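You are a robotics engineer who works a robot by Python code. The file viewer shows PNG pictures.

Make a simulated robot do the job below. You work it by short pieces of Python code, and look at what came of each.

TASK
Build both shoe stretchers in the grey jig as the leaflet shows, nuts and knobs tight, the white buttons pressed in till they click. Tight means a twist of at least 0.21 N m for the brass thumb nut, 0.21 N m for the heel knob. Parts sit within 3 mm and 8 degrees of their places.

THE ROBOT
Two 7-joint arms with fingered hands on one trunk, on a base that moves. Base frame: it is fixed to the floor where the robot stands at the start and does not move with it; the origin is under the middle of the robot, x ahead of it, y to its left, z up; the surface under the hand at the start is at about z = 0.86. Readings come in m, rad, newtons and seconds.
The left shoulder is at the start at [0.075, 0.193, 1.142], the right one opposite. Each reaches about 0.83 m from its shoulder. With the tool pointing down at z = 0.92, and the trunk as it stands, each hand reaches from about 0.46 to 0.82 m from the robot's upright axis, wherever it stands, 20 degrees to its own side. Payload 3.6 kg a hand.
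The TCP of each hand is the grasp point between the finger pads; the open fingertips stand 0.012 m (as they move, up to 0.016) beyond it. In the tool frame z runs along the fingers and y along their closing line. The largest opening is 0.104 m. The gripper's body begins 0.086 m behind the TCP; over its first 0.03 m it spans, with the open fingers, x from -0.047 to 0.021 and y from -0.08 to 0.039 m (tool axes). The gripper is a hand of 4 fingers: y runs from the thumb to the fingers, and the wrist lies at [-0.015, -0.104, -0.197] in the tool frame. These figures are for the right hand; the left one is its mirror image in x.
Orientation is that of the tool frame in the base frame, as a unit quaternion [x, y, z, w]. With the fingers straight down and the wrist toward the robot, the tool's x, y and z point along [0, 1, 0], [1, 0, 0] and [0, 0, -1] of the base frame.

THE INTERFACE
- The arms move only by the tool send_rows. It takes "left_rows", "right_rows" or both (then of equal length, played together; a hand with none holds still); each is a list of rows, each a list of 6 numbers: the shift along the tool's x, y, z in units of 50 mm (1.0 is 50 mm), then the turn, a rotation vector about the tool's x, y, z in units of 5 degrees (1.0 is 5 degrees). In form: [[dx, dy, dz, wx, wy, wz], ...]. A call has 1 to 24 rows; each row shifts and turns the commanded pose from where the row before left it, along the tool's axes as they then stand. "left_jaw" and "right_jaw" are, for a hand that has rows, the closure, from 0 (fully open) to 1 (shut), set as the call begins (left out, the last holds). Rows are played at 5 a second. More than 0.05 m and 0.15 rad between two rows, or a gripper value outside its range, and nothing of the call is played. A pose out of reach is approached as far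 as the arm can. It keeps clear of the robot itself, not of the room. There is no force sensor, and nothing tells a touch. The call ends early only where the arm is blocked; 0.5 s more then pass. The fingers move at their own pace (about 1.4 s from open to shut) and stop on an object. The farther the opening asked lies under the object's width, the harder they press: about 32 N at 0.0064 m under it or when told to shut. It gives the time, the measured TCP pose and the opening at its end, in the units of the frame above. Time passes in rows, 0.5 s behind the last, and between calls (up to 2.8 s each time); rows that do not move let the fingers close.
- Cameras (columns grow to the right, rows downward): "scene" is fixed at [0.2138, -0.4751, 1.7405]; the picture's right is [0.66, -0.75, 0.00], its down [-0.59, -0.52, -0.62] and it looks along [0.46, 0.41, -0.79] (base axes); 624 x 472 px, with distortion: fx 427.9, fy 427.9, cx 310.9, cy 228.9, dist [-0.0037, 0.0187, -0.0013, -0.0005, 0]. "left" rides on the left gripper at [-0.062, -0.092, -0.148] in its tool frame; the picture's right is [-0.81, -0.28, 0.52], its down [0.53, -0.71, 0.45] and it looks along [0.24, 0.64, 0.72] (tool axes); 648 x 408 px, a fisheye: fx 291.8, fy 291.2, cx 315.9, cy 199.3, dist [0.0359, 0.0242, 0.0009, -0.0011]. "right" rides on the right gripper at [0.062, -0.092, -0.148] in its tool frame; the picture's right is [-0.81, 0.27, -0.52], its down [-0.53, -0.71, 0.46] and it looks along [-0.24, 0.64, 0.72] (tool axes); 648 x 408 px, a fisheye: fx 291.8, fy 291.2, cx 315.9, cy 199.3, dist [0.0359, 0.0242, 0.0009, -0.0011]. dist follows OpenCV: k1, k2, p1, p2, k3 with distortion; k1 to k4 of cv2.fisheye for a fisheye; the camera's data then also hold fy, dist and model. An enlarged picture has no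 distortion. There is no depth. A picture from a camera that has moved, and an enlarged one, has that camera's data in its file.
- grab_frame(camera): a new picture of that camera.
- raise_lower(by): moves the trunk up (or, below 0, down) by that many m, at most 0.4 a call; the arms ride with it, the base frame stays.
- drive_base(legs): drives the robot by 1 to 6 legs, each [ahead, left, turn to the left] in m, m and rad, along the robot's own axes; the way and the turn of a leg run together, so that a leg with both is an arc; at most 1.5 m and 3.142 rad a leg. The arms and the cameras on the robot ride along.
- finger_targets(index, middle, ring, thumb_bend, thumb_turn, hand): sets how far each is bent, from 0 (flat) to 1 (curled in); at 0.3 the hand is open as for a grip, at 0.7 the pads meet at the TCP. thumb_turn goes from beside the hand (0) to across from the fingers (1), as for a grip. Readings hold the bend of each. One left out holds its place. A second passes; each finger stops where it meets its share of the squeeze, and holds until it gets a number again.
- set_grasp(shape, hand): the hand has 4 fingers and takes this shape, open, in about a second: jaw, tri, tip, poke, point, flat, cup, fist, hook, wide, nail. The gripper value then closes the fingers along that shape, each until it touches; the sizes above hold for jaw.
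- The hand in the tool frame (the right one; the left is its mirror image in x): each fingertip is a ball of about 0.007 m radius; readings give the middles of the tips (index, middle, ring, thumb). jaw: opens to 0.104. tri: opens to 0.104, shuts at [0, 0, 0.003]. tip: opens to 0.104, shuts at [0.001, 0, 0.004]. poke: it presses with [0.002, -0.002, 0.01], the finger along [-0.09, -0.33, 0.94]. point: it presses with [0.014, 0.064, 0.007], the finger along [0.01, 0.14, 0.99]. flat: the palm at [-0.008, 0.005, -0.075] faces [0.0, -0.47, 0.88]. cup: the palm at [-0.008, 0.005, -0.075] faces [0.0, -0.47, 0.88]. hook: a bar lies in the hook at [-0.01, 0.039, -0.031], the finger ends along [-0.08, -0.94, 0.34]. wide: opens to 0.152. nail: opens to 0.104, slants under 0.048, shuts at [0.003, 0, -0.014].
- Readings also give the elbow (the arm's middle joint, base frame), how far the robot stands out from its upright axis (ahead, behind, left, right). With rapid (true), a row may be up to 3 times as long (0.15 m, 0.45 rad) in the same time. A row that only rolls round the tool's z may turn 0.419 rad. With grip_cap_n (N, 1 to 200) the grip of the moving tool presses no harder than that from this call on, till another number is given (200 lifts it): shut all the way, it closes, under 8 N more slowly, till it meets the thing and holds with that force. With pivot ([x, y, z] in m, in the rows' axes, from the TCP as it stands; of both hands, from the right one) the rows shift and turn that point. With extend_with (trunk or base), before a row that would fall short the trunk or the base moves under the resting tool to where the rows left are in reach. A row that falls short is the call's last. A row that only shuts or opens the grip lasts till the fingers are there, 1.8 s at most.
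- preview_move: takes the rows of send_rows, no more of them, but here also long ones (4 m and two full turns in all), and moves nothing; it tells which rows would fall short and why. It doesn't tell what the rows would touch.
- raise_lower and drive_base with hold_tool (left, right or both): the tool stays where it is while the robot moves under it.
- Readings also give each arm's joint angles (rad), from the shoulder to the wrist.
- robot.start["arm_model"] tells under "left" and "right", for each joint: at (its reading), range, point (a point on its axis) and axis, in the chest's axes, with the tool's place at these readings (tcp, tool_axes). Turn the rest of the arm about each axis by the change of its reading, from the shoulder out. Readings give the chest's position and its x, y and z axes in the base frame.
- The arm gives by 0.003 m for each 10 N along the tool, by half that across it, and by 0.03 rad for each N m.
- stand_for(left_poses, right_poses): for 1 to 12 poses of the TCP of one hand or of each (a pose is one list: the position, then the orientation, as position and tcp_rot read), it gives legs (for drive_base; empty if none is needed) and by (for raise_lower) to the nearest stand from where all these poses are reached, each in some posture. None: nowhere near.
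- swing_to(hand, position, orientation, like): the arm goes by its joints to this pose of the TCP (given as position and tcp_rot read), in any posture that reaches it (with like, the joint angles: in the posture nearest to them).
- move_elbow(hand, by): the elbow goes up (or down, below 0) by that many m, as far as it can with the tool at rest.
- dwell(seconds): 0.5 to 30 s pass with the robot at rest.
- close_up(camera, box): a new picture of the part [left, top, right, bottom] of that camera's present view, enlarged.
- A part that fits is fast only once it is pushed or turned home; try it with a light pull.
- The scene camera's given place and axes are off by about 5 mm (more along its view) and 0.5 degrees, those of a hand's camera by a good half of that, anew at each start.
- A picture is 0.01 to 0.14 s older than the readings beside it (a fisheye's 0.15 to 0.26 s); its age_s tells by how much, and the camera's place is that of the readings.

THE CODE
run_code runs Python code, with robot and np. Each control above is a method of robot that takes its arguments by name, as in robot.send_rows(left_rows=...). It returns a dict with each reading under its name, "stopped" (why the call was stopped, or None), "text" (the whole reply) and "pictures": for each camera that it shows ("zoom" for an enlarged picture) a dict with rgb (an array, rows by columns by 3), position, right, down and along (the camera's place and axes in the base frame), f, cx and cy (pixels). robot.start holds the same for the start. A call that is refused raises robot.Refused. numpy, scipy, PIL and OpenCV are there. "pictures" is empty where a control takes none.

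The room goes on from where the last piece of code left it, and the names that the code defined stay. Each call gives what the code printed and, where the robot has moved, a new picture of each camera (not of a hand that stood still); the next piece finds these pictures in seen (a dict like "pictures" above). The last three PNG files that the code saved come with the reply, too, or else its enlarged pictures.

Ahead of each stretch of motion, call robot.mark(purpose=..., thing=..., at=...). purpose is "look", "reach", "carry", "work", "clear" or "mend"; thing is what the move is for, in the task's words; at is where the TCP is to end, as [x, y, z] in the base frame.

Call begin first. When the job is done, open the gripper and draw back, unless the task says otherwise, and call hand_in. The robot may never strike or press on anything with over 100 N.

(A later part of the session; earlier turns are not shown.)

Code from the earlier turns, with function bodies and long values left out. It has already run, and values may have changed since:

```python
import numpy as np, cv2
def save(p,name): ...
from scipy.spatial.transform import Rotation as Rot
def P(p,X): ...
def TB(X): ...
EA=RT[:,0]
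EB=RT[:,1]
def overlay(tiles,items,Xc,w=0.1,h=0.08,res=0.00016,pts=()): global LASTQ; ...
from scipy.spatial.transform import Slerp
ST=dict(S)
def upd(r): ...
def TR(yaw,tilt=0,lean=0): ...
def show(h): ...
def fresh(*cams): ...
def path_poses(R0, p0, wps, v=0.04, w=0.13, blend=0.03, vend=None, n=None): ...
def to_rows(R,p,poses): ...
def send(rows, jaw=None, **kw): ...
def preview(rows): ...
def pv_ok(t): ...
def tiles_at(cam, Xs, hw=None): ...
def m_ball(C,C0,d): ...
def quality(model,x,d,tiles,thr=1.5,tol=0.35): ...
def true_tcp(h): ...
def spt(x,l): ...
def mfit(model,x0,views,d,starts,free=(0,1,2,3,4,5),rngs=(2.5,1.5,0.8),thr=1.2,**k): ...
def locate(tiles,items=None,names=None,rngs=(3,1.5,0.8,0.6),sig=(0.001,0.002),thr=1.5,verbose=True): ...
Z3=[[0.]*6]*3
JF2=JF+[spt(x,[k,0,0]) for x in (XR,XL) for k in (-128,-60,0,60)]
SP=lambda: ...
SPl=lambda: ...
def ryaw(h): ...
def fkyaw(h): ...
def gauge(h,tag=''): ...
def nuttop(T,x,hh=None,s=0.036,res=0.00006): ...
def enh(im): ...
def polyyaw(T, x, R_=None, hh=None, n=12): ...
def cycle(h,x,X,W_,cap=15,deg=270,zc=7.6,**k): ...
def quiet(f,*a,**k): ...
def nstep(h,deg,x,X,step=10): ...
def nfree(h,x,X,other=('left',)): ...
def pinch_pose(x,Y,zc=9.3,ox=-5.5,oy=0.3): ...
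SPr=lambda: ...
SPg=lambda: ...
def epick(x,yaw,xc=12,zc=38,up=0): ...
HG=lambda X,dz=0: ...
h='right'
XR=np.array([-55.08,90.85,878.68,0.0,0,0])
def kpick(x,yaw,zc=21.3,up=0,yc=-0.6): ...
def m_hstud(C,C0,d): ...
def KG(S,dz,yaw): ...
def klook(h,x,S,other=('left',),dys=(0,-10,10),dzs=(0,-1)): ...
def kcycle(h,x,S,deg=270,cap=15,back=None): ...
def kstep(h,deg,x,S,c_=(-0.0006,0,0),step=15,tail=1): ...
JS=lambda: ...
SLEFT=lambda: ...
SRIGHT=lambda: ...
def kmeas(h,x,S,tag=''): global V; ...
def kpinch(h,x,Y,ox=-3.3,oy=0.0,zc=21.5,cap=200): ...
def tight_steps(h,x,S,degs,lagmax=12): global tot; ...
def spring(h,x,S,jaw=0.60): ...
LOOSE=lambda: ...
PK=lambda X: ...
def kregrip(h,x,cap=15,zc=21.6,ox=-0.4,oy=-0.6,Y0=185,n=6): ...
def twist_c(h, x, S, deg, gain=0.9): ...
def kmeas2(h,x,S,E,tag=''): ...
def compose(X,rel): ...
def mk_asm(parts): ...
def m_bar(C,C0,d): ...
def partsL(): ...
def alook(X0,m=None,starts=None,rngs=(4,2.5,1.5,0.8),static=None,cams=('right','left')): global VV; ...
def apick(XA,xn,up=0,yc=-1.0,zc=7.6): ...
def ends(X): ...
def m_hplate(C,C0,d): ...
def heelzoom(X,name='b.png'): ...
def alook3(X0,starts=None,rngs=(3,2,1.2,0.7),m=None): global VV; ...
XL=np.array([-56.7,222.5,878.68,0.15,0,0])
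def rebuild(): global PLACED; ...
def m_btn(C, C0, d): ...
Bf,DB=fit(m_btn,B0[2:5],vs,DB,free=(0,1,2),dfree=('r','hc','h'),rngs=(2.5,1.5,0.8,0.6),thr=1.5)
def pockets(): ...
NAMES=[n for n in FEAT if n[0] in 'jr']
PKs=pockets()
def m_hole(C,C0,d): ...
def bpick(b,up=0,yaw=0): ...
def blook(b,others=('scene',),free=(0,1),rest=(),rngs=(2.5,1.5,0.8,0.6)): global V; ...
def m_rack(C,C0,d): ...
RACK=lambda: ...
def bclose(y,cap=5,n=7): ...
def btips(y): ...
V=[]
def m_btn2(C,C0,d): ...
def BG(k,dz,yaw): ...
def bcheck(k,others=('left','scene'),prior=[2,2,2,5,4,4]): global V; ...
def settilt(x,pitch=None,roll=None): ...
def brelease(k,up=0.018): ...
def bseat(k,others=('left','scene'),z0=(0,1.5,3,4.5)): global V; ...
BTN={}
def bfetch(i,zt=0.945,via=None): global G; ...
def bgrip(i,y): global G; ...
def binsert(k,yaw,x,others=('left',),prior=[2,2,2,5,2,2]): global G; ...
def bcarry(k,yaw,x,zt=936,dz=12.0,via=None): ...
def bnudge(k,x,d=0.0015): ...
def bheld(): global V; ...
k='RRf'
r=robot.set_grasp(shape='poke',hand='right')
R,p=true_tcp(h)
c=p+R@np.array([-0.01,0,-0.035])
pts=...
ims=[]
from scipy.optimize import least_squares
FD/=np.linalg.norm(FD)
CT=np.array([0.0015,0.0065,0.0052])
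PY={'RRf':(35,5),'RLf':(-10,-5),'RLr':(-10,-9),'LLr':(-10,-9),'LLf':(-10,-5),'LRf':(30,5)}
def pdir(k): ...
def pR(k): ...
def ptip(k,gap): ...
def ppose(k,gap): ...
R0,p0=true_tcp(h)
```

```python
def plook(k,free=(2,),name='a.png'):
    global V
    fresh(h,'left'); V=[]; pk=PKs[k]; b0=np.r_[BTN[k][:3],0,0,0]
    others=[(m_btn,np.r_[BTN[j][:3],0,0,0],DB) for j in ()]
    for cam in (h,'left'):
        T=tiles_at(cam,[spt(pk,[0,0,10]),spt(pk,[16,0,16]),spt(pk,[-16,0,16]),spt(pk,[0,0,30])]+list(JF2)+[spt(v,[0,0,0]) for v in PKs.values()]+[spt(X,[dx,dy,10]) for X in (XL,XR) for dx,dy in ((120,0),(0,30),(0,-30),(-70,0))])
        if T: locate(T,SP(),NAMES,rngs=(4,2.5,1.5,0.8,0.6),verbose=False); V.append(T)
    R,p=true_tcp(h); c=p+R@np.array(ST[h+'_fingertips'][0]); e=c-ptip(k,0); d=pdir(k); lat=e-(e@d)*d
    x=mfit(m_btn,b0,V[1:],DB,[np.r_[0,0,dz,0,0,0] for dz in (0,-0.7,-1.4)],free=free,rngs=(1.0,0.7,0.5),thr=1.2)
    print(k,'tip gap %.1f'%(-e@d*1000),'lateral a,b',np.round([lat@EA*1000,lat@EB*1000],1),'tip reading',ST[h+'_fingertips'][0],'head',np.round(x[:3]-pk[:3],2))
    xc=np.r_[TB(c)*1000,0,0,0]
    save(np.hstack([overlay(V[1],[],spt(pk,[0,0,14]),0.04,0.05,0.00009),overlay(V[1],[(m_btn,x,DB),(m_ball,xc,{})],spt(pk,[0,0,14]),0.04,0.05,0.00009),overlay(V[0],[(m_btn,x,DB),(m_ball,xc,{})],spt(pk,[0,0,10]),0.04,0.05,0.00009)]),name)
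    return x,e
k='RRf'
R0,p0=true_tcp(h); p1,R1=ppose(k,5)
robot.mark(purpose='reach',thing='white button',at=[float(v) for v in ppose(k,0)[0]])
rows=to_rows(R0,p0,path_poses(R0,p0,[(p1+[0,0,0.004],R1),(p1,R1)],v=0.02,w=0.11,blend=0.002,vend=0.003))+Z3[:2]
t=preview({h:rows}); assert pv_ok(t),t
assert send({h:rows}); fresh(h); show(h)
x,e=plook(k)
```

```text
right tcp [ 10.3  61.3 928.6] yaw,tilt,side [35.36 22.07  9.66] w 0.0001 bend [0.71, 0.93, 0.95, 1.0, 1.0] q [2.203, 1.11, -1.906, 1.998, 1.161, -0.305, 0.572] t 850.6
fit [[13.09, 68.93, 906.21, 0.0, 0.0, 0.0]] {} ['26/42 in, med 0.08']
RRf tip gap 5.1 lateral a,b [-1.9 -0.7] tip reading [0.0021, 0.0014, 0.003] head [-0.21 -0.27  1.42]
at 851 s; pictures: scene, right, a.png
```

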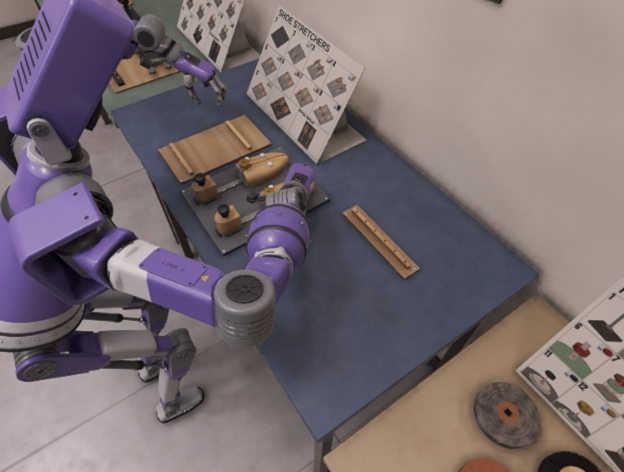

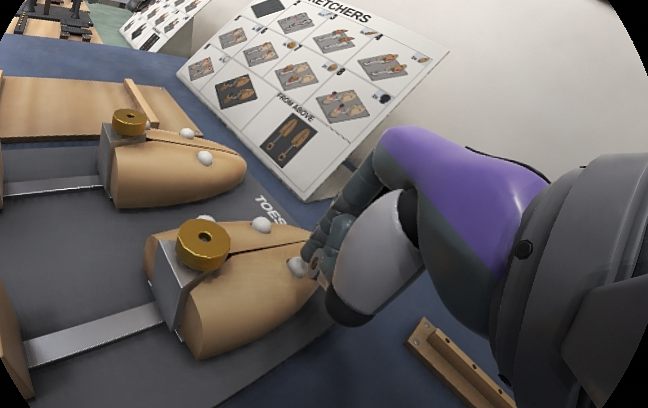

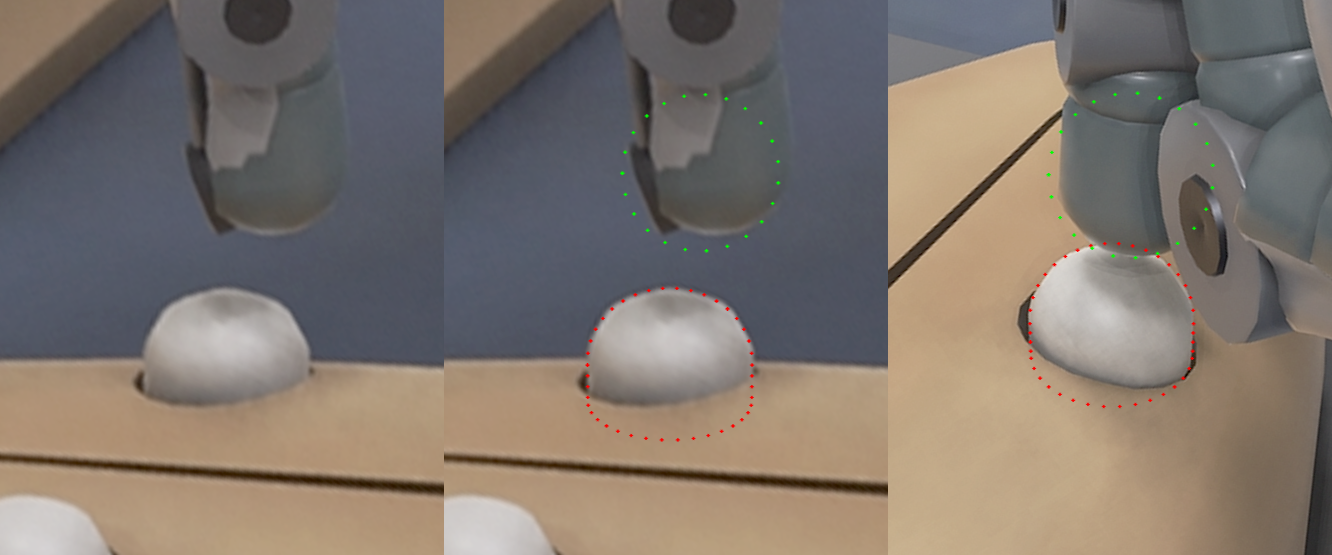

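```python
def m_tip(C,C0,d):
    r=d.get('r',6.2); dn=C/np.linalg.norm(C); e1=np.cross(dn,[0,0,1.]); e1/=np.linalg.norm(e1); e2=np.cross(e1,dn)
    t=np.linspace(-0.15,np.pi+0.15,20)[:,None]
    return [r*(np.cos(t)*e1-np.sin(t)*e2)]
CT=np.array([0.0022,0.001,0.0032])
R,p=true_tcp(h); c=p+R@np.array(ST[h+'_fingertips'][0]); xc=np.r_[TB(c)*1000,0,0,0]
for r_ in (5.6,6.0,6.4):
    xt=mfit(m_tip,xc,V,{'r':r_},[np.zeros(6),np.r_[-1.5,0,1.5,0,0,0],np.r_[1.5,0,-1.5,0,0,0]],free=(0,1,2),rngs=(1.5,1,0.7),thr=1.2)
    print(r_,np.round(xt-xc,2))
xt=mfit(m_tip,xc,V,{'r':6.0},[np.zeros(6),np.r_[-1.5,0,1.5,0,0,0],np.r_[1.5,0,-1.5,0,0,0]],free=(0,1,2),rngs=(1.5,1,0.7),thr=1.2)
save(np.hstack([overlay(v,[(m_btn,x,DB),(m_tip,xt,{'r':6.0})],spt(PKs[k],[0,0,18]),0.04,0.04,0.00007) for v in V]),'a.png')
```

```text
fit [[9.47, 66.09, 929.2, 0.0, 0.0, 0.0]] {} ['14/20 in, med 0.08', '9/20 in, med 0.31']
5.6 [-1.76 -0.28  0.67  0.    0.    0.  ]
fit [[9.56, 65.7, 929.49, 0.0, 0.0, 0.0]] {} ['12/20 in, med 0.25', '17/20 in, med 0.12']
6.0 [-1.67 -0.67  0.96  0.    0.    0.  ]
fit [[9.64, 65.18, 929.65, 0.0, 0.0, 0.0]] {} ['15/20 in, med 0.09', '7/20 in, med 0.32']
6.4 [-1.6  -1.19  1.12  0.    0.    0.  ]
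fit [[9.56, 65.7, 929.49, 0.0, 0.0, 0.0]] {} ['12/20 in, med 0.25', '17/20 in, med 0.12']
at 851 s; pictures: a.png
```

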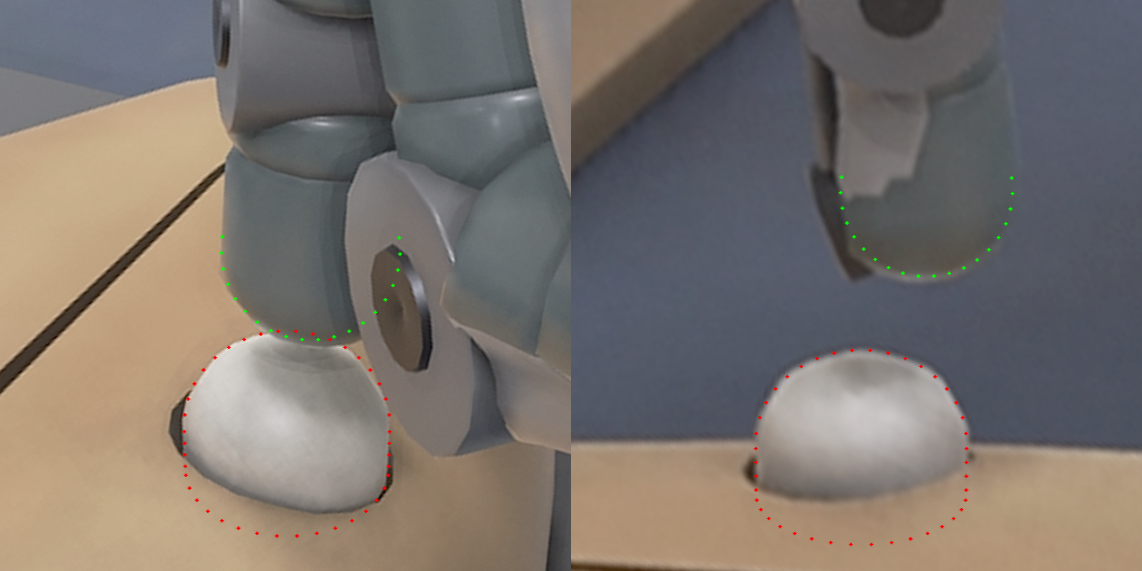

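```python
def tipfit():
    R,p=true_tcp(h); c=p+R@np.array(ST[h+'_fingertips'][0]); xc=np.r_[TB(c)*1000,0,0,0]
    xt=mfit(m_tip,xc,V,{'r':6.0},[np.zeros(6),np.r_[-1.5,0,1.5,0,0,0],np.r_[1.5,0,-1.5,0,0,0]],free=(0,1,2),rngs=(1.5,1,0.7),thr=1.2,prior=[3,3,3,1,1,1])
    print('visual tip - model',np.round(xt[:3]-xc[:3],1)); return xt,xc
def pgo(k,c,gaps,tail=1):
    R,p=true_tcp(h); R1,_=pR(k); ct=R.T@(c-p)
    poses=[(ptip(k,g)-R1@ct,R1) for g in gaps]
    robot.mark(purpose='work',thing='white button',at=[float(v) for v in poses[-1][0]])
    ok=send({h:to_rows(R,p,poses)+Z3[:tail]}); fresh(h); show(h); return ok
c=spt((xt+xc)/2,[0,0,0])
pgo(k,c,[3.5,1.5,0,-2,-4,-5.5],tail=1)
x,e=plook(k)
```

```text
right tcp [ 12.7  62.6 921.3] yaw,tilt,side [34.68 22.08 10.12] w 0.0001 bend [0.71, 0.93, 0.95, 1.0, 1.0] q [2.164, 1.101, -1.887, 1.986, 1.112, -0.298, 0.614] t 852.5
fit [[13.09, 68.93, 904.91, 0.0, 0.0, 0.0]] {} ['17/42 in, med 0.29']
RRf tip gap -3.0 lateral a,b [ 0.5 -0.2] tip reading [0.0021, 0.0014, 0.003] head [-0.21 -0.27  0.12]
at 852 s; pictures: scene, right, a.png
```

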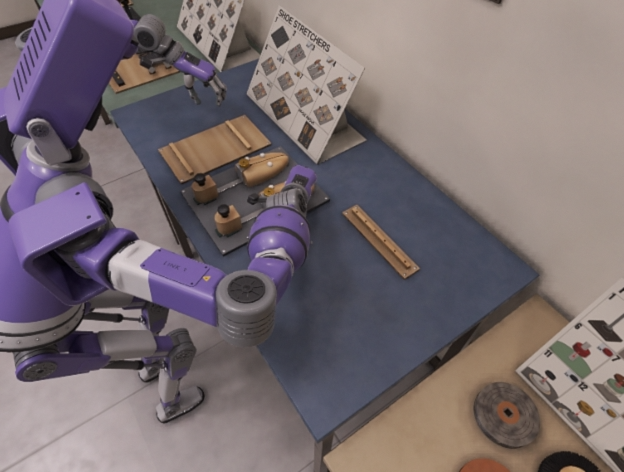

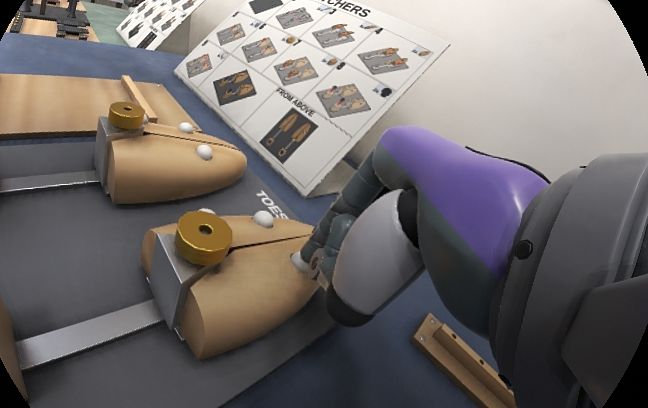

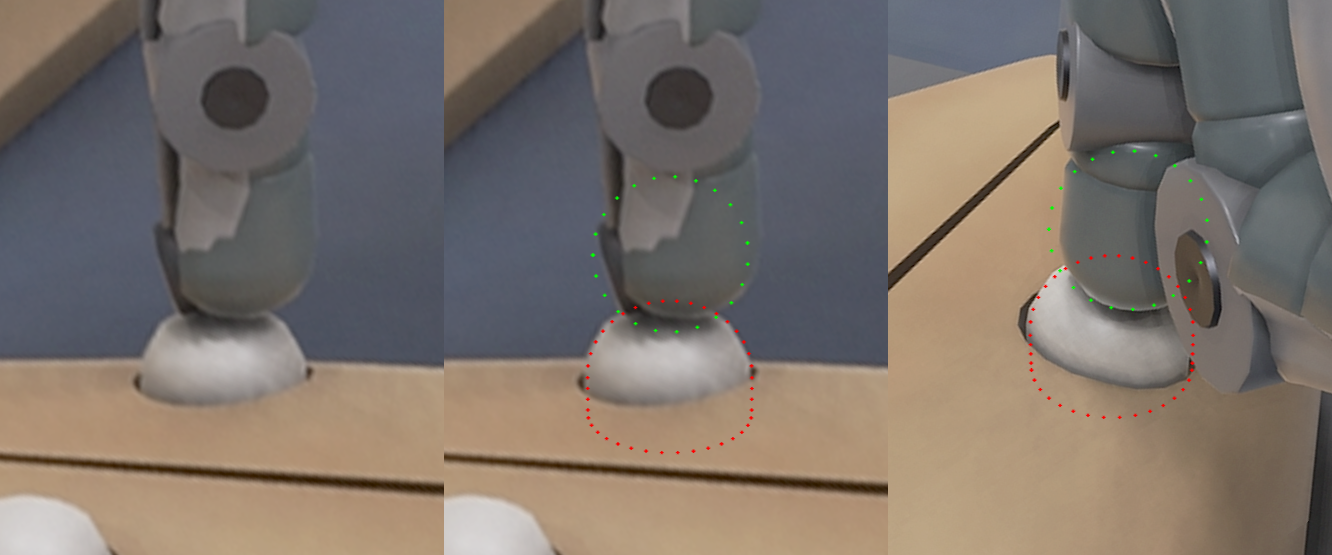

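```python
R,p=true_tcp(h); d=pdir(k)
send({h:to_rows(R,p,[(p+d*0.0015,R),(p+d*0.003,R)])+Z3[:1]}); fresh(h); show(h)
x,e=plook(k)
```

```text
right tcp [ 13.   63.1 921.2] yaw,tilt,side [34.77 22.26 10.08] w 0.0001 bend [0.71, 0.93, 0.95, 1.0, 1.0] q [2.157, 1.1, -1.881, 1.984, 1.103, -0.295, 0.618] t 853.2
fit [[13.09, 68.93, 904.51, 0.0, 0.0, 0.0]] {} ['14/42 in, med 0.29']
RRf tip gap -5.1 lateral a,b [-0.3 -0.6] tip reading [0.002, -0.0004, 0.0038] head [-0.21 -0.27 -0.28]
at 853 s; pictures: scene, a.png
```

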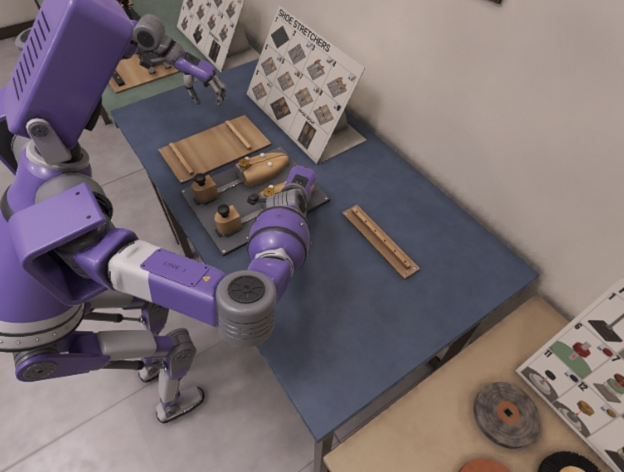

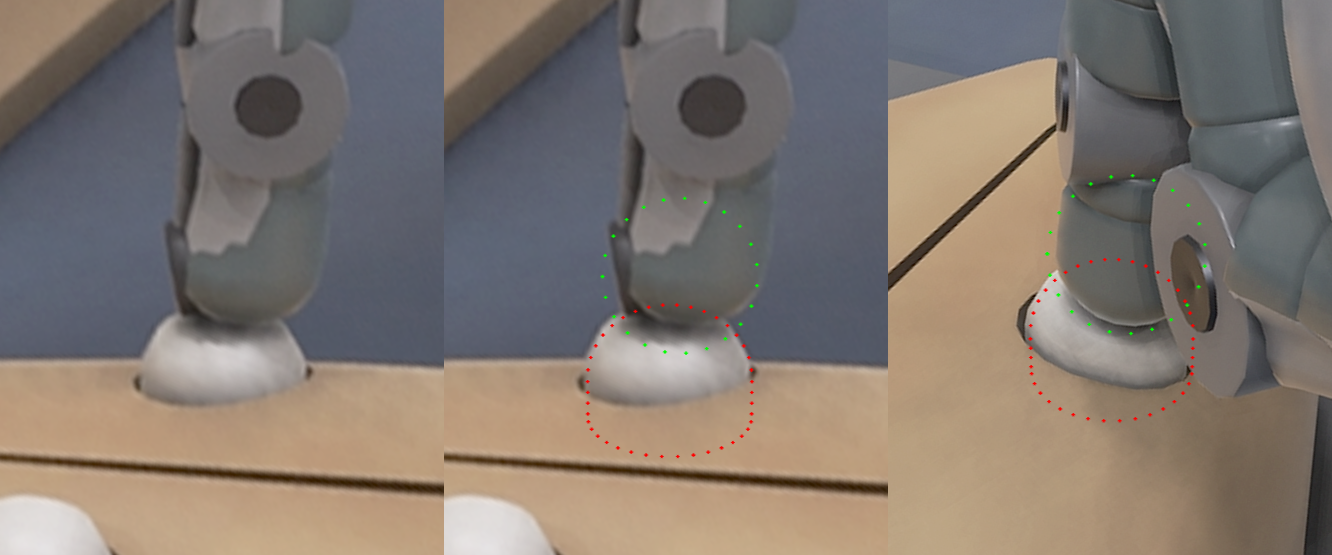

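```python
def pnext(k0,k1,pc,up=(14,),gap=5,v=0.03):
    R0,_=true_tcp(h); p0=pc; p1,R1=ppose(k1,gap); d0=pdir(k0); pa=ppose(k0,0)[0]
    robot.mark(purpose='reach',thing='white button',at=[float(v_) for v_ in ppose(k1,0)[0]])
    S=Slerp([0,1],Rot.from_matrix([R0,R1])); zt=max(pa[2],p1[2]-gap/1000)+up[0]/1000
    A=pa-d0*0.006; B=np.r_[(pa+0.2*(p1-pa))[:2],zt]; C=np.r_[(pa+0.8*(p1-pa))[:2],zt]
    wps=[(A,R0),(B,S(0.2).as_matrix()),(C,S(0.85).as_matrix()),(p1,R1)]
    rows=to_rows(R0,p0,path_poses(R0,p0,wps,v=v,w=0.12,blend=0.008,vend=0.003))+Z3[:2]
    t=preview({h:rows}); assert pv_ok(t),t
    assert send({h:rows}); fresh(h); show(h)
def heads(ks,views=None,name='b.png'):
    out={}; ims=[]
    for j in ks:
        b0=np.r_[BTN[j][:3],0,0,0]
        vs=[T for T in (views or V) if any(10<a<t['rgb'].shape[1]-10 and 10<b<t['rgb'].shape[0]-10 for t in T for a,b in P(t,spt(b0,[0,0,8])))]
        xs=mfit(m_dome,b0,vs,DB,[np.r_[0,0,dz,0,0,0] for dz in (0.3,-0.7,-1.5)],free=(0,1,2),rngs=(1.0,0.7,0.5),thr=1.2,prior=[0.3,0.3,3,1,1,1],verbose=False)
        print(j,'head',np.round(xs[:3]-PKs[j][:3],2),'change',np.round(xs[:3]-b0[:3],2)); out[j]=xs
        ims.append(np.vstack([overlay(T,[(m_dome,xs,DB)],spt(b0,[0,0,6]),0.024,0.02,0.00008) for T in (views or V)]))
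    save(np.hstack(ims),name); return out
def m_dome(C,C0,d): return m_btn(C,C0,d)[-1:]
R1,_=pR(k); pc=ptip(k,-8.7)-R1@CT
k0,k='RRf','RLf'
pnext(k0,k,pc,up=(22,))
x,e=plook(k); xt,xc=tipfit(); _=heads(['RRf','RLf','RLr'])
```

```text
right tcp [  8.4 109.2 930.3] yaw,tilt,side [-9.78 19.68 -0.12] w 0.0001 bend [0.71, 0.93, 0.95, 1.0, 1.0] q [2.014, 0.614, -1.653, 2.154, 0.454, -1.658, 1.714] t 855.9
fit [[12.47, 111.12, 906.45, 0.0, 0.0, 0.0]] {} ['37/42 in, med 0.11']
RLf tip gap 3.1 lateral a,b [-0.6  0.7] tip reading [0.003, 0.0001, 0.0033] head [-0.46  0.3   1.6 ]
fit [[8.89, 115.08, 929.69, 0.0, 0.0, 0.0]] {} ['13/20 in, med 0.10', '13/20 in, med 0.20']
visual tip - model [-2.9  1.6  2.9]
Traceback (most recent call last):
  File "code313", line 23, in <module>
    x,e=plook(k); xt,xc=tipfit(); _=heads(['RRf','RLf','RLr'])
                                    ~~~~~^^^^^^^^^^^^^^^^^^^^^
  File "code313", line 15, in heads
    xs=mfit(m_dome,b0,vs,DB,[np.r_[0,0,dz,0,0,0] for dz in (0.3,-0.7,-1.5)],free=(0,1,2),rngs=(1.0,0.7,0.5),thr=1.2,prior=[0.3,0.3,3,1,1,1],verbose=False)
  File "code42", line 13, in mfit
    best.sort(key=lambda b:-b[0]); return fit(model,best[0][1],views,d,free=free,rngs=(0.8,0.6),thr=thr,**k)
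                                                    ~~~~^^^
IndexError: list index out of range
at 856 s; pictures: scene, right, a.png
```

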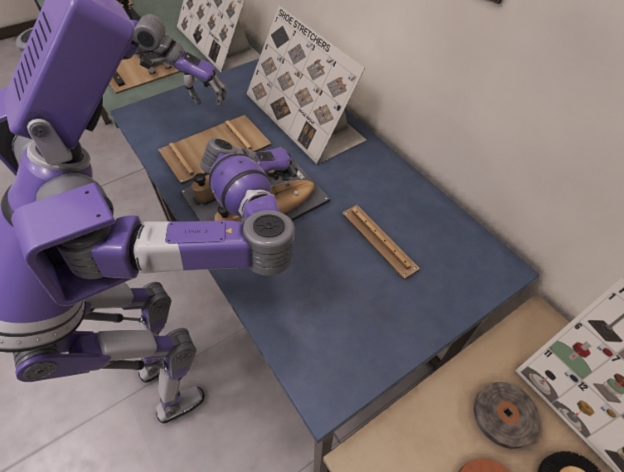

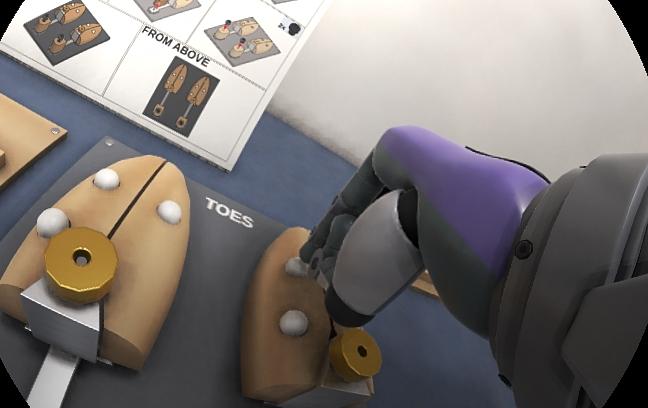

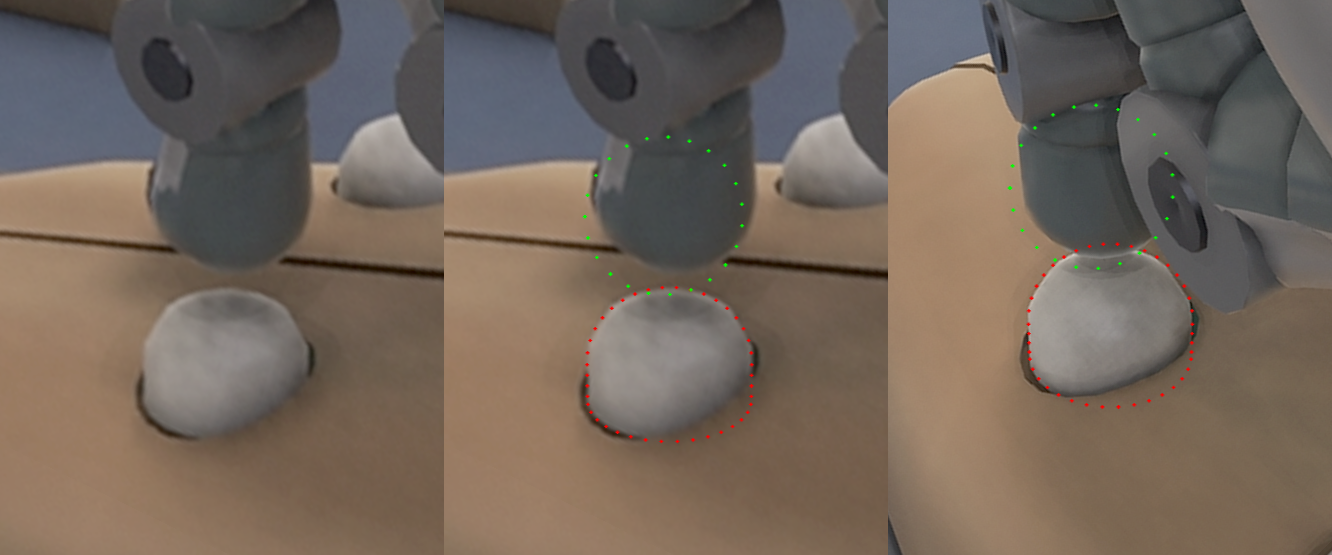

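```python
def heads(ks,views=None,name='b.png'):
    out={}; ims=[]; views=views or V
    for j in ks:
        b0=np.r_[BTN[j][:3],0,0,0]
        vs=[T for T in views if max(quality(m_dome,b0+[0,0,dz,0,0,0],DB,T,tol=0.6).mean() for dz in (0,-0.7,-1.4))>0.4] or views[-1:]
        xs=mfit(m_dome,b0,vs,DB,[np.r_[0,0,dz,0,0,0] for dz in (0.3,-0.7,-1.5)],free=(0,1,2),rngs=(1.0,0.7,0.5),thr=1.2,prior=[0.3,0.3,3,1,1,1])
        print(j,'head',np.round(xs[:3]-PKs[j][:3],2),'change',np.round(xs[:3]-b0[:3],2),len(vs)); out[j]=xs
        ims.append(np.vstack([overlay(T,[(m_dome,xs,DB),(m_dome,b0,DB)],spt(b0,[0,0,6]),0.024,0.02,0.00007) for T in views]))
    save(np.hstack(ims),name); return out
_=heads(['RRf','RLf','RLr'],views=V[1:])
```

```text
fit [[13.3, 69.03, 904.88, 0.0, 0.0, 0.0]] {} ['8/18 in, med 0.07']
RRf head [-0.   -0.16  0.09] change [ 0.21  0.1  -1.24] 1
fit [[12.45, 111.11, 906.44, 0.0, 0.0, 0.0]] {} ['18/18 in, med 0.04']
RLf head [-0.48  0.29  1.6 ] change [-0.01 -0.01  0.07] 1
fit [[-34.45, 116.68, 912.12, 0.0, 0.0, 0.0]] {} ['18/18 in, med 0.07']
RLr head [-0.28  0.25  1.19] change [-0.07 -0.02 -0.06] 1
at 856 s; pictures: b.png
```

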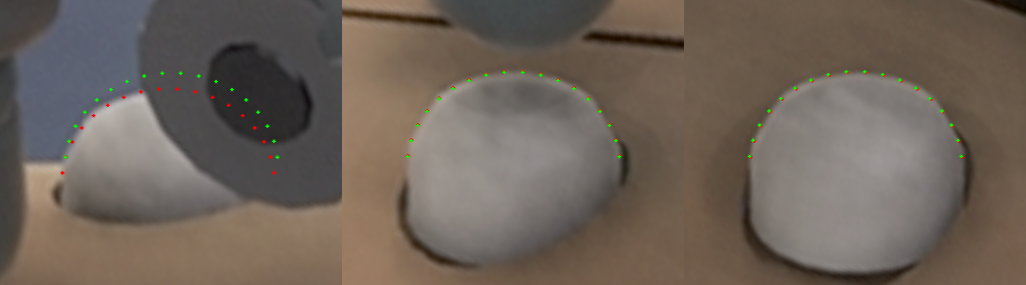

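```python
c=spt((xt+xc)/2,[0,0,0])
pgo(k,c,[3,1,-1.5,-4,-6.5],tail=1)
x,e=plook(k)
```

```text
right tcp [ 11.1 107.2 922.2] yaw,tilt,side [-10.34  20.67   0.45] w 0.0001 bend [0.71, 0.93, 0.95, 1.0, 1.0] q [1.991, 0.618, -1.667, 2.149, 0.41, -1.651, 1.73] t 857.2
fit [[12.47, 111.12, 906.33, 0.0, 0.0, 0.0]] {} ['29/42 in, med 0.18']
RLf tip gap -4.8 lateral a,b [ 2.4 -3.3] tip reading [0.0011, 0.0007, 0.0036] head [-0.46  0.3   1.48]
at 857 s; pictures: scene, right, a.png
```

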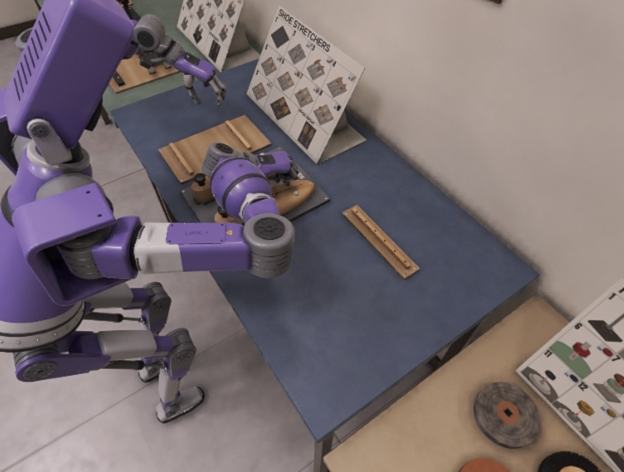

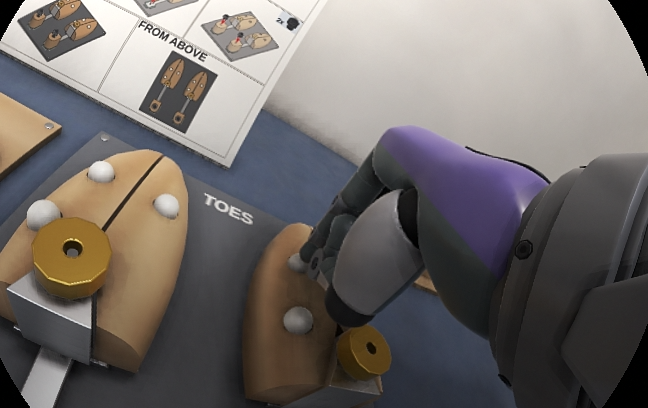

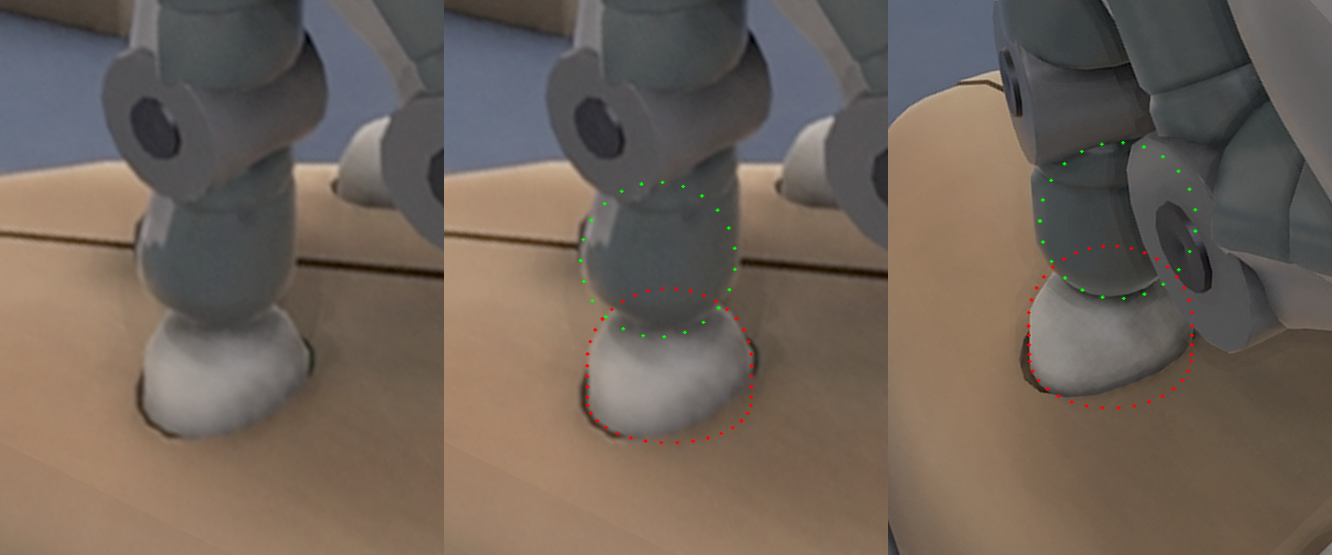

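```python
xt2,xc2=tipfit(); print(np.round(xt2[:3]-TB(ptip(k,0))*1000,1))
R,p=true_tcp(h); d=pdir(k)
send({h:to_rows(R,p,[(p+d*0.0015,R),(p+d*0.003,R)])+Z3[:1]}); fresh(h); show(h)
x,e=plook(k)
```

```text
fit [[13.95, 110.37, 919.39, 0.0, 0.0, 0.0]] {} ['14/20 in, med 0.11', '6/20 in, med 0.37']
visual tip - model [-0.9  1.6  0.2]
[ 1.5 -2.1 -4.3]
right tcp [ 11.7 108.1 921.3] yaw,tilt,side [-10.42  20.87   0.34] w 0.0001 bend [0.71, 0.93, 0.95, 1.0, 1.0] q [1.995, 0.616, -1.684, 2.143, 0.405, -1.642, 1.742] t 858.0
fit [[12.47, 111.12, 905.29, 0.0, 0.0, 0.0]] {} ['21/42 in, med 0.18']
RLf tip gap -6.4 lateral a,b [ 2.4 -1.8] tip reading [0.002, -0.0001, 0.0035] head [-0.46  0.3   0.45]
at 858 s; pictures: scene, a.png
```

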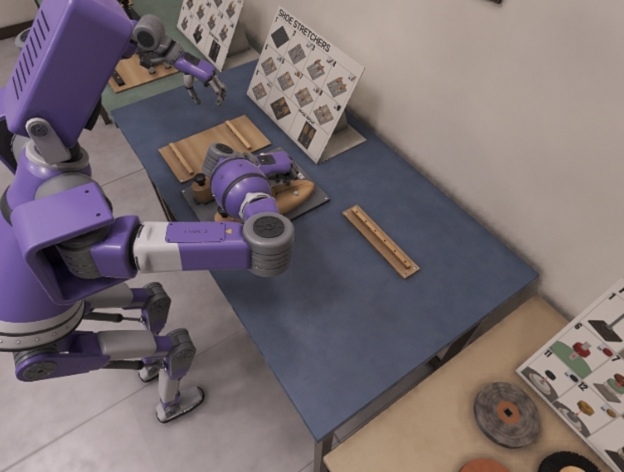

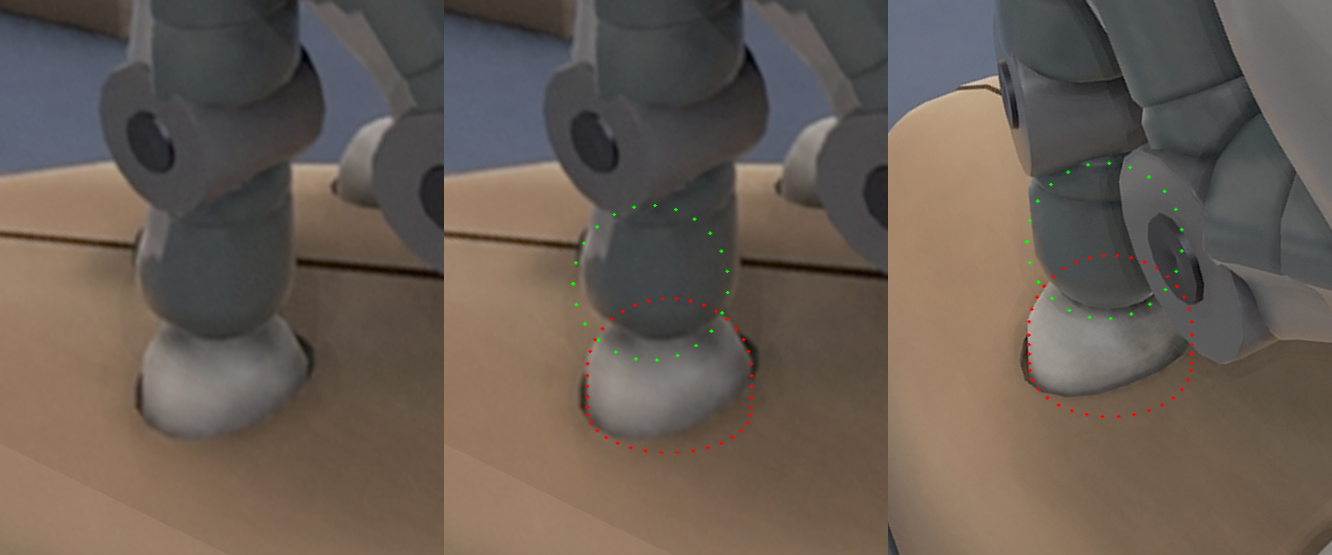

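```python
R,p=true_tcp(h); pc=p+pdir(k)*0.003
k0,k='RLf','RLr'
pnext(k0,k,pc,up=(12,))
x,e=plook(k); xt,xc=tipfit(); _=heads(['RRf','RLf','RLr'],views=V[1:])
```

```text
right tcp [-38.6 116.6 937.5] yaw,tilt,side [-9.69 20.5  -4.  ] w 0.0001 bend [0.71, 0.93, 0.95, 1.0, 1.0] q [2.032, 0.541, -1.677, 2.281, 0.483, -1.881, 1.785] t 859.5
fit [[-34.38, 116.7, 912.22, 0.0, 0.0, 0.0]] {} ['37/42 in, med 0.13']
RLr tip gap 4.2 lateral a,b [-0.8 -0.6] tip reading [0.002, -0.0001, 0.0035] head [-0.21  0.28  1.29]
fit [[-36.23, 120.14, 934.43, 0.0, 0.0, 0.0]] {} ['14/20 in, med 0.19', '12/20 in, med 0.15']
visual tip - model [-1.1  0.9  0.8]
fit [[13.35, 69.05, 904.81, 0.0, 0.0, 0.0]] {} ['18/18 in, med 0.06']
RRf head [ 0.05 -0.14  0.02] change [ 0.26  0.12 -1.31] 1
fit [[12.4, 111.09, 905.06, 0.0, 0.0, 0.0]] {} ['18/18 in, med 0.05']
RLf head [-0.53  0.27  0.21] change [-0.06 -0.03 -1.32] 1
fit [[-34.47, 116.67, 912.13, 0.0, 0.0, 0.0]] {} ['18/18 in, med 0.06']
RLr head [-0.31  0.24  1.2 ] change [-0.09 -0.03 -0.05] 1
at 860 s; pictures: scene, right, a.png, b.png
```

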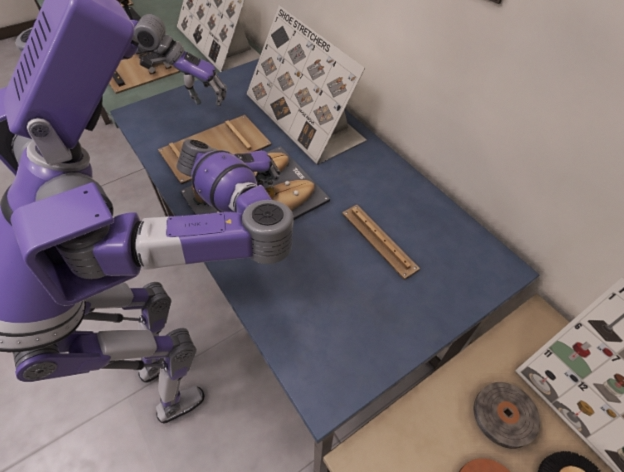

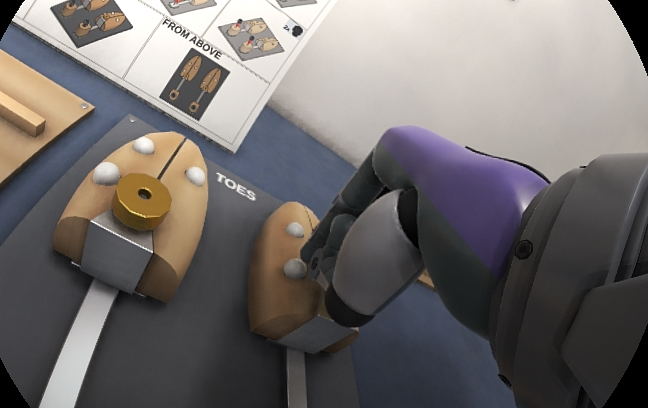

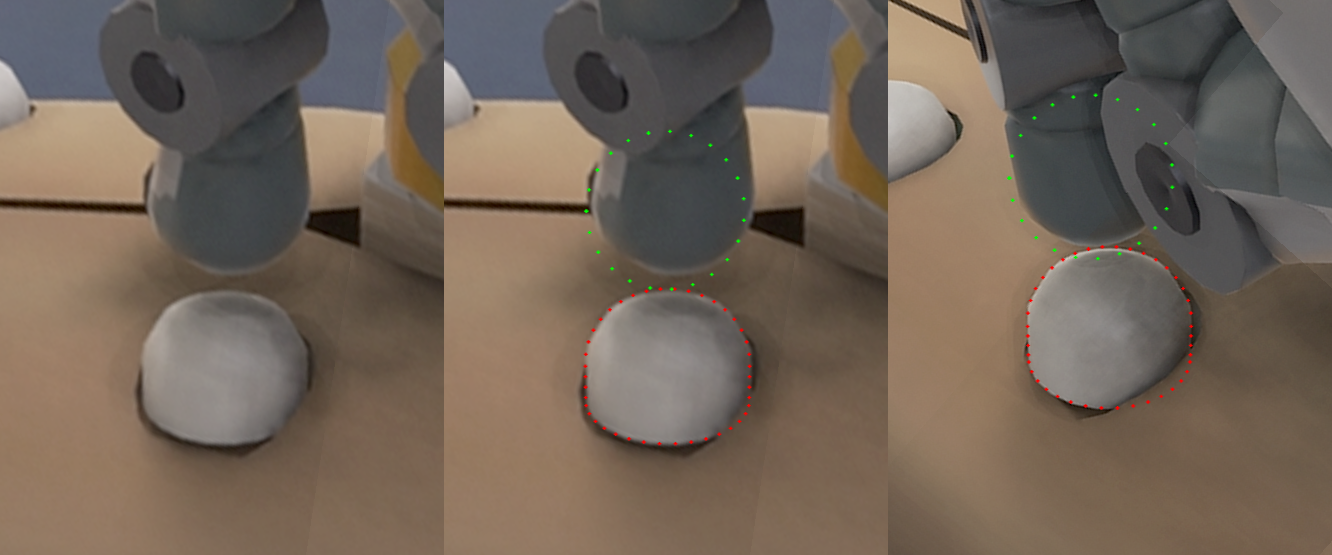

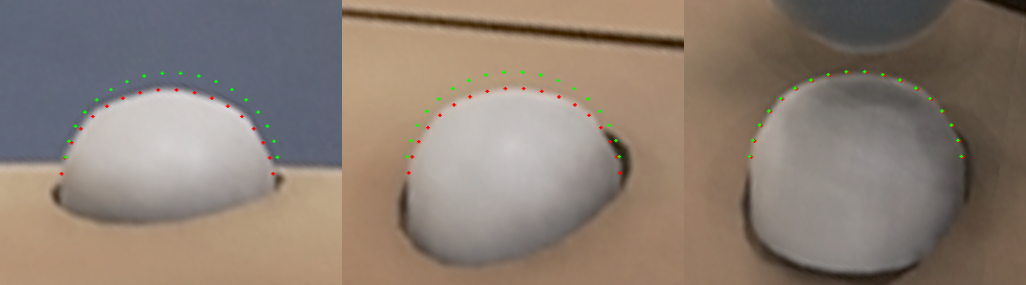

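```python
c=spt((xt+xc)/2,[0,0,0])
pgo(k,c,[2.5,0.5,-1.5,-3.5,-5.5],tail=1)
x,e=plook(k); _=heads(['RRf','RLf'],views=V[1:])
```

```text
right tcp [-35.6 114.4 927. ] yaw,tilt,side [-10.25  21.02  -4.21] w 0.0001 bend [0.71, 0.93, 0.95, 1.0, 1.0] q [2.012, 0.538, -1.696, 2.272, 0.449, -1.885, 1.796] t 860.9
fit [[-34.38, 116.7, 911.32, 0.0, 0.0, 0.0]] {} ['25/42 in, med 0.15']
RLr tip gap -4.5 lateral a,b [-0.  -0.5] tip reading [0.002, -0.0001, 0.0035] head [-0.21  0.28  0.39]
fit [[13.38, 69.06, 904.82, 0.0, 0.0, 0.0]] {} ['18/18 in, med 0.05']
RRf head [ 0.08 -0.13  0.03] change [ 0.29  0.14 -1.3 ] 1
fit [[12.46, 111.12, 905.04, 0.0, 0.0, 0.0]] {} ['18/18 in, med 0.07']
RLf head [-0.46  0.3   0.2 ] change [-0.    0.   -1.33] 1
at 861 s; pictures: scene, right, a.png, b.png
```

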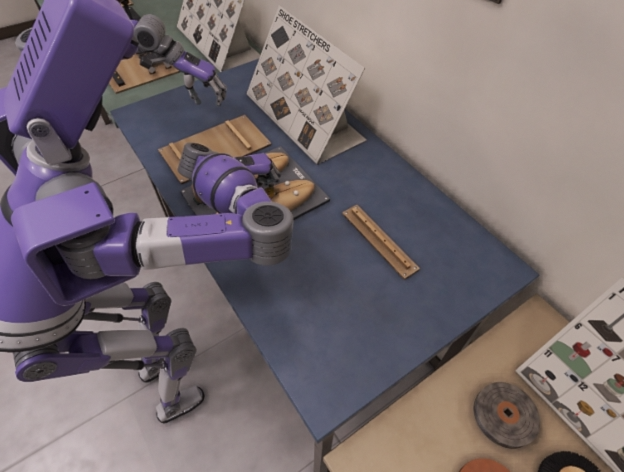

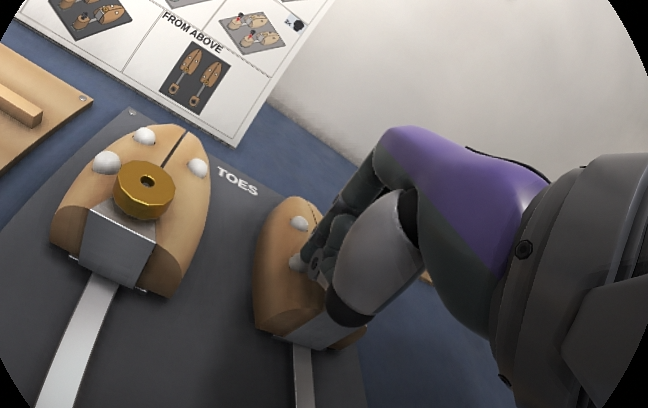

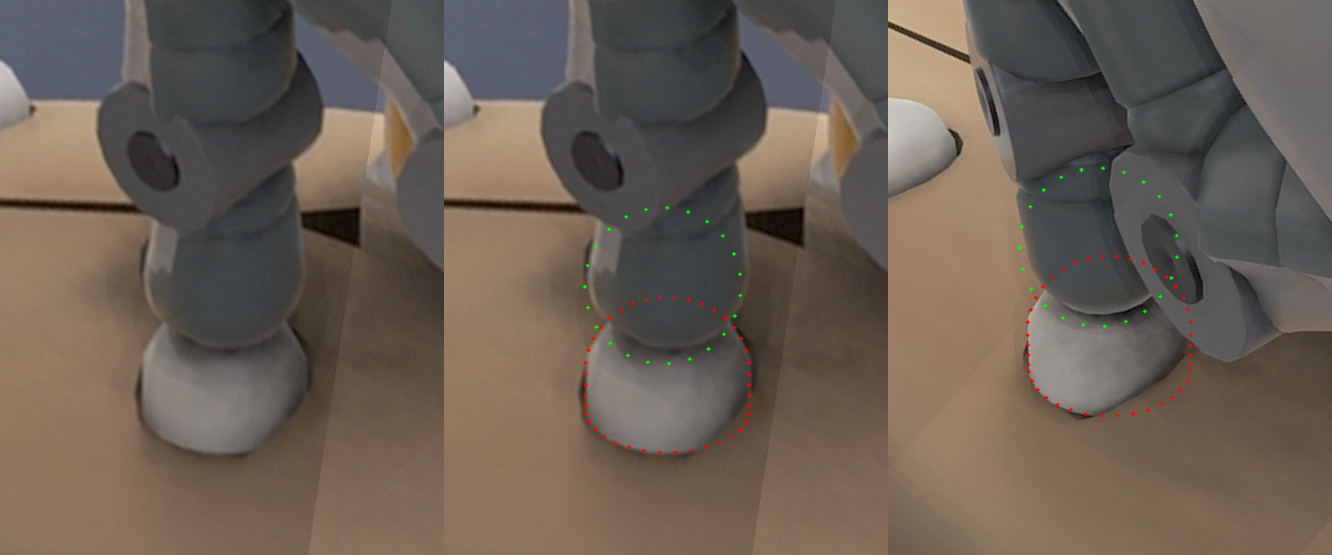

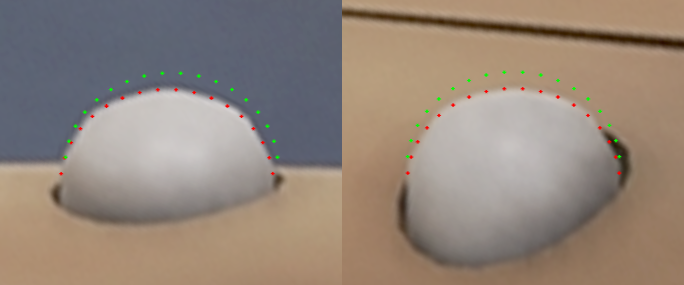

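```python
R,p=true_tcp(h); d=pdir(k)
assert send({h:to_rows(R,p,[(p+d*0.002,R)])+Z3[:1]}); fresh(h); show(h)
x,e=plook(k)
R0,p=true_tcp(h); pc=p+d*0.003
k0,k='RLr','LLr'
p1,R1=ppose(k,5); pa=ppose(k0,0)[0]; zt=pa[2]+0.026
robot.mark(purpose='reach',thing='white button',at=[float(v_) for v_ in ppose(k,0)[0]])
wps=[(pa-d*0.008,R0),(np.r_[(pa+0.25*(p1-pa)+EA*0.006)[:2],zt],R1),(np.r_[(pa+0.97*(p1-pa)+EA*0.005)[:2],zt],R1),(p1,R1)]
poses=path_poses(R0,pc,wps,v=0.035,w=0.12,blend=0.01,vend=0.003)
for pp,RR in poses:
    w=TB(pp+RR@CT)*1000; dr=max(np.hypot(*(w[:2]-XL[:2]))-14,0); dz=max(w[2]-938,0); print(np.round(w),round(np.hypot(dr,dz)-7,1),end='; ')
rows=to_rows(R0,pc,poses)+Z3[:2]
t=preview({h:rows}); assert pv_ok(t),t
assert send({h:rows}); fresh(h); show(h)
x,e=plook(k); xt,xc=tipfit(); _=heads(['RLr','LLr','LLf','LRf'],views=V[1:])
```

```text
right tcp [-35.4 114.2 926.7] yaw,tilt,side [-10.24  21.11  -4.28] w 0.0001 bend [0.71, 0.93, 0.95, 1.0, 1.0] q [2.011, 0.539, -1.696, 2.272, 0.443, -1.883, 1.796] t 861.5
fit [[-34.38, 116.7, 911.28, 0.0, 0.0, 0.0]] {} ['26/42 in, med 0.15']
RLr tip gap -5.3 lateral a,b [ 0.2 -0.8] tip reading [0.002, -0.0001, 0.0035] head [-0.21  0.28  0.35]
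[-34. 123. 938.] 81.5; [-30. 144. 951.] 62.6; [-29. 175. 955.] 37.3; [-30. 207. 955.] 17.5; [-30. 233. 955.] 15.6; [-31. 248. 951.] 18.5; [-34. 251. 940.] 15.6; [-35. 252. 935.] 15.5; right tcp [-39.  249.9 936.4] yaw,tilt,side [-9.78 20.46 -4.08] w 0.0001 bend [0.71, 0.93, 0.95, 1.0, 1.0] q [2.142, 0.072, -1.77, 1.937, 0.663, -1.894, 1.969] t 863.7
fit [[-35.48, 248.98, 912.43, 0.0, 0.0, 0.0]] {} ['31/42 in, med 0.12']
LLr tip gap 3.2 lateral a,b [-0.3 -0.1] tip reading [0.0015, 0.0011, 0.0039] head [-0.4   0.36  1.48]
fit [[-38.35, 253.83, 934.6, 0.0, 0.0, 0.0]] {} ['15/20 in, med 0.11', '14/20 in, med 0.09']
visual tip - model [-2.5  2.   1.8]
fit [[-34.38, 116.7, 912.48, 0.0, 0.0, 0.0]] {} ['0/18 in, med 9.00']
RLr head [-0.21  0.28  1.55] change [0.  0.  0.3] 1
fit [[-35.36, 249.05, 912.39, 0.0, 0.0, 0.0]] {} ['12/18 in, med 0.06']
LLr head [-0.28  0.44  1.44] change [ 0.12  0.08 -0.06] 1
fit [[11.77, 243.66, 906.23, 0.0, 0.0, 0.0]] {} ['18/18 in, med 0.04']
LLf head [-0.33 -0.17  1.37] change [0.04 0.02 0.2 ] 1
fit [[11.25, 201.56, 906.34, 0.0, 0.0, 0.0]] {} ['12/18 in, med 0.12']
LRf head [-0.32  0.2   1.48] change [0.04 0.03 0.1 ] 1
at 864 s; pictures: scene, right, a.png, b.png
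```

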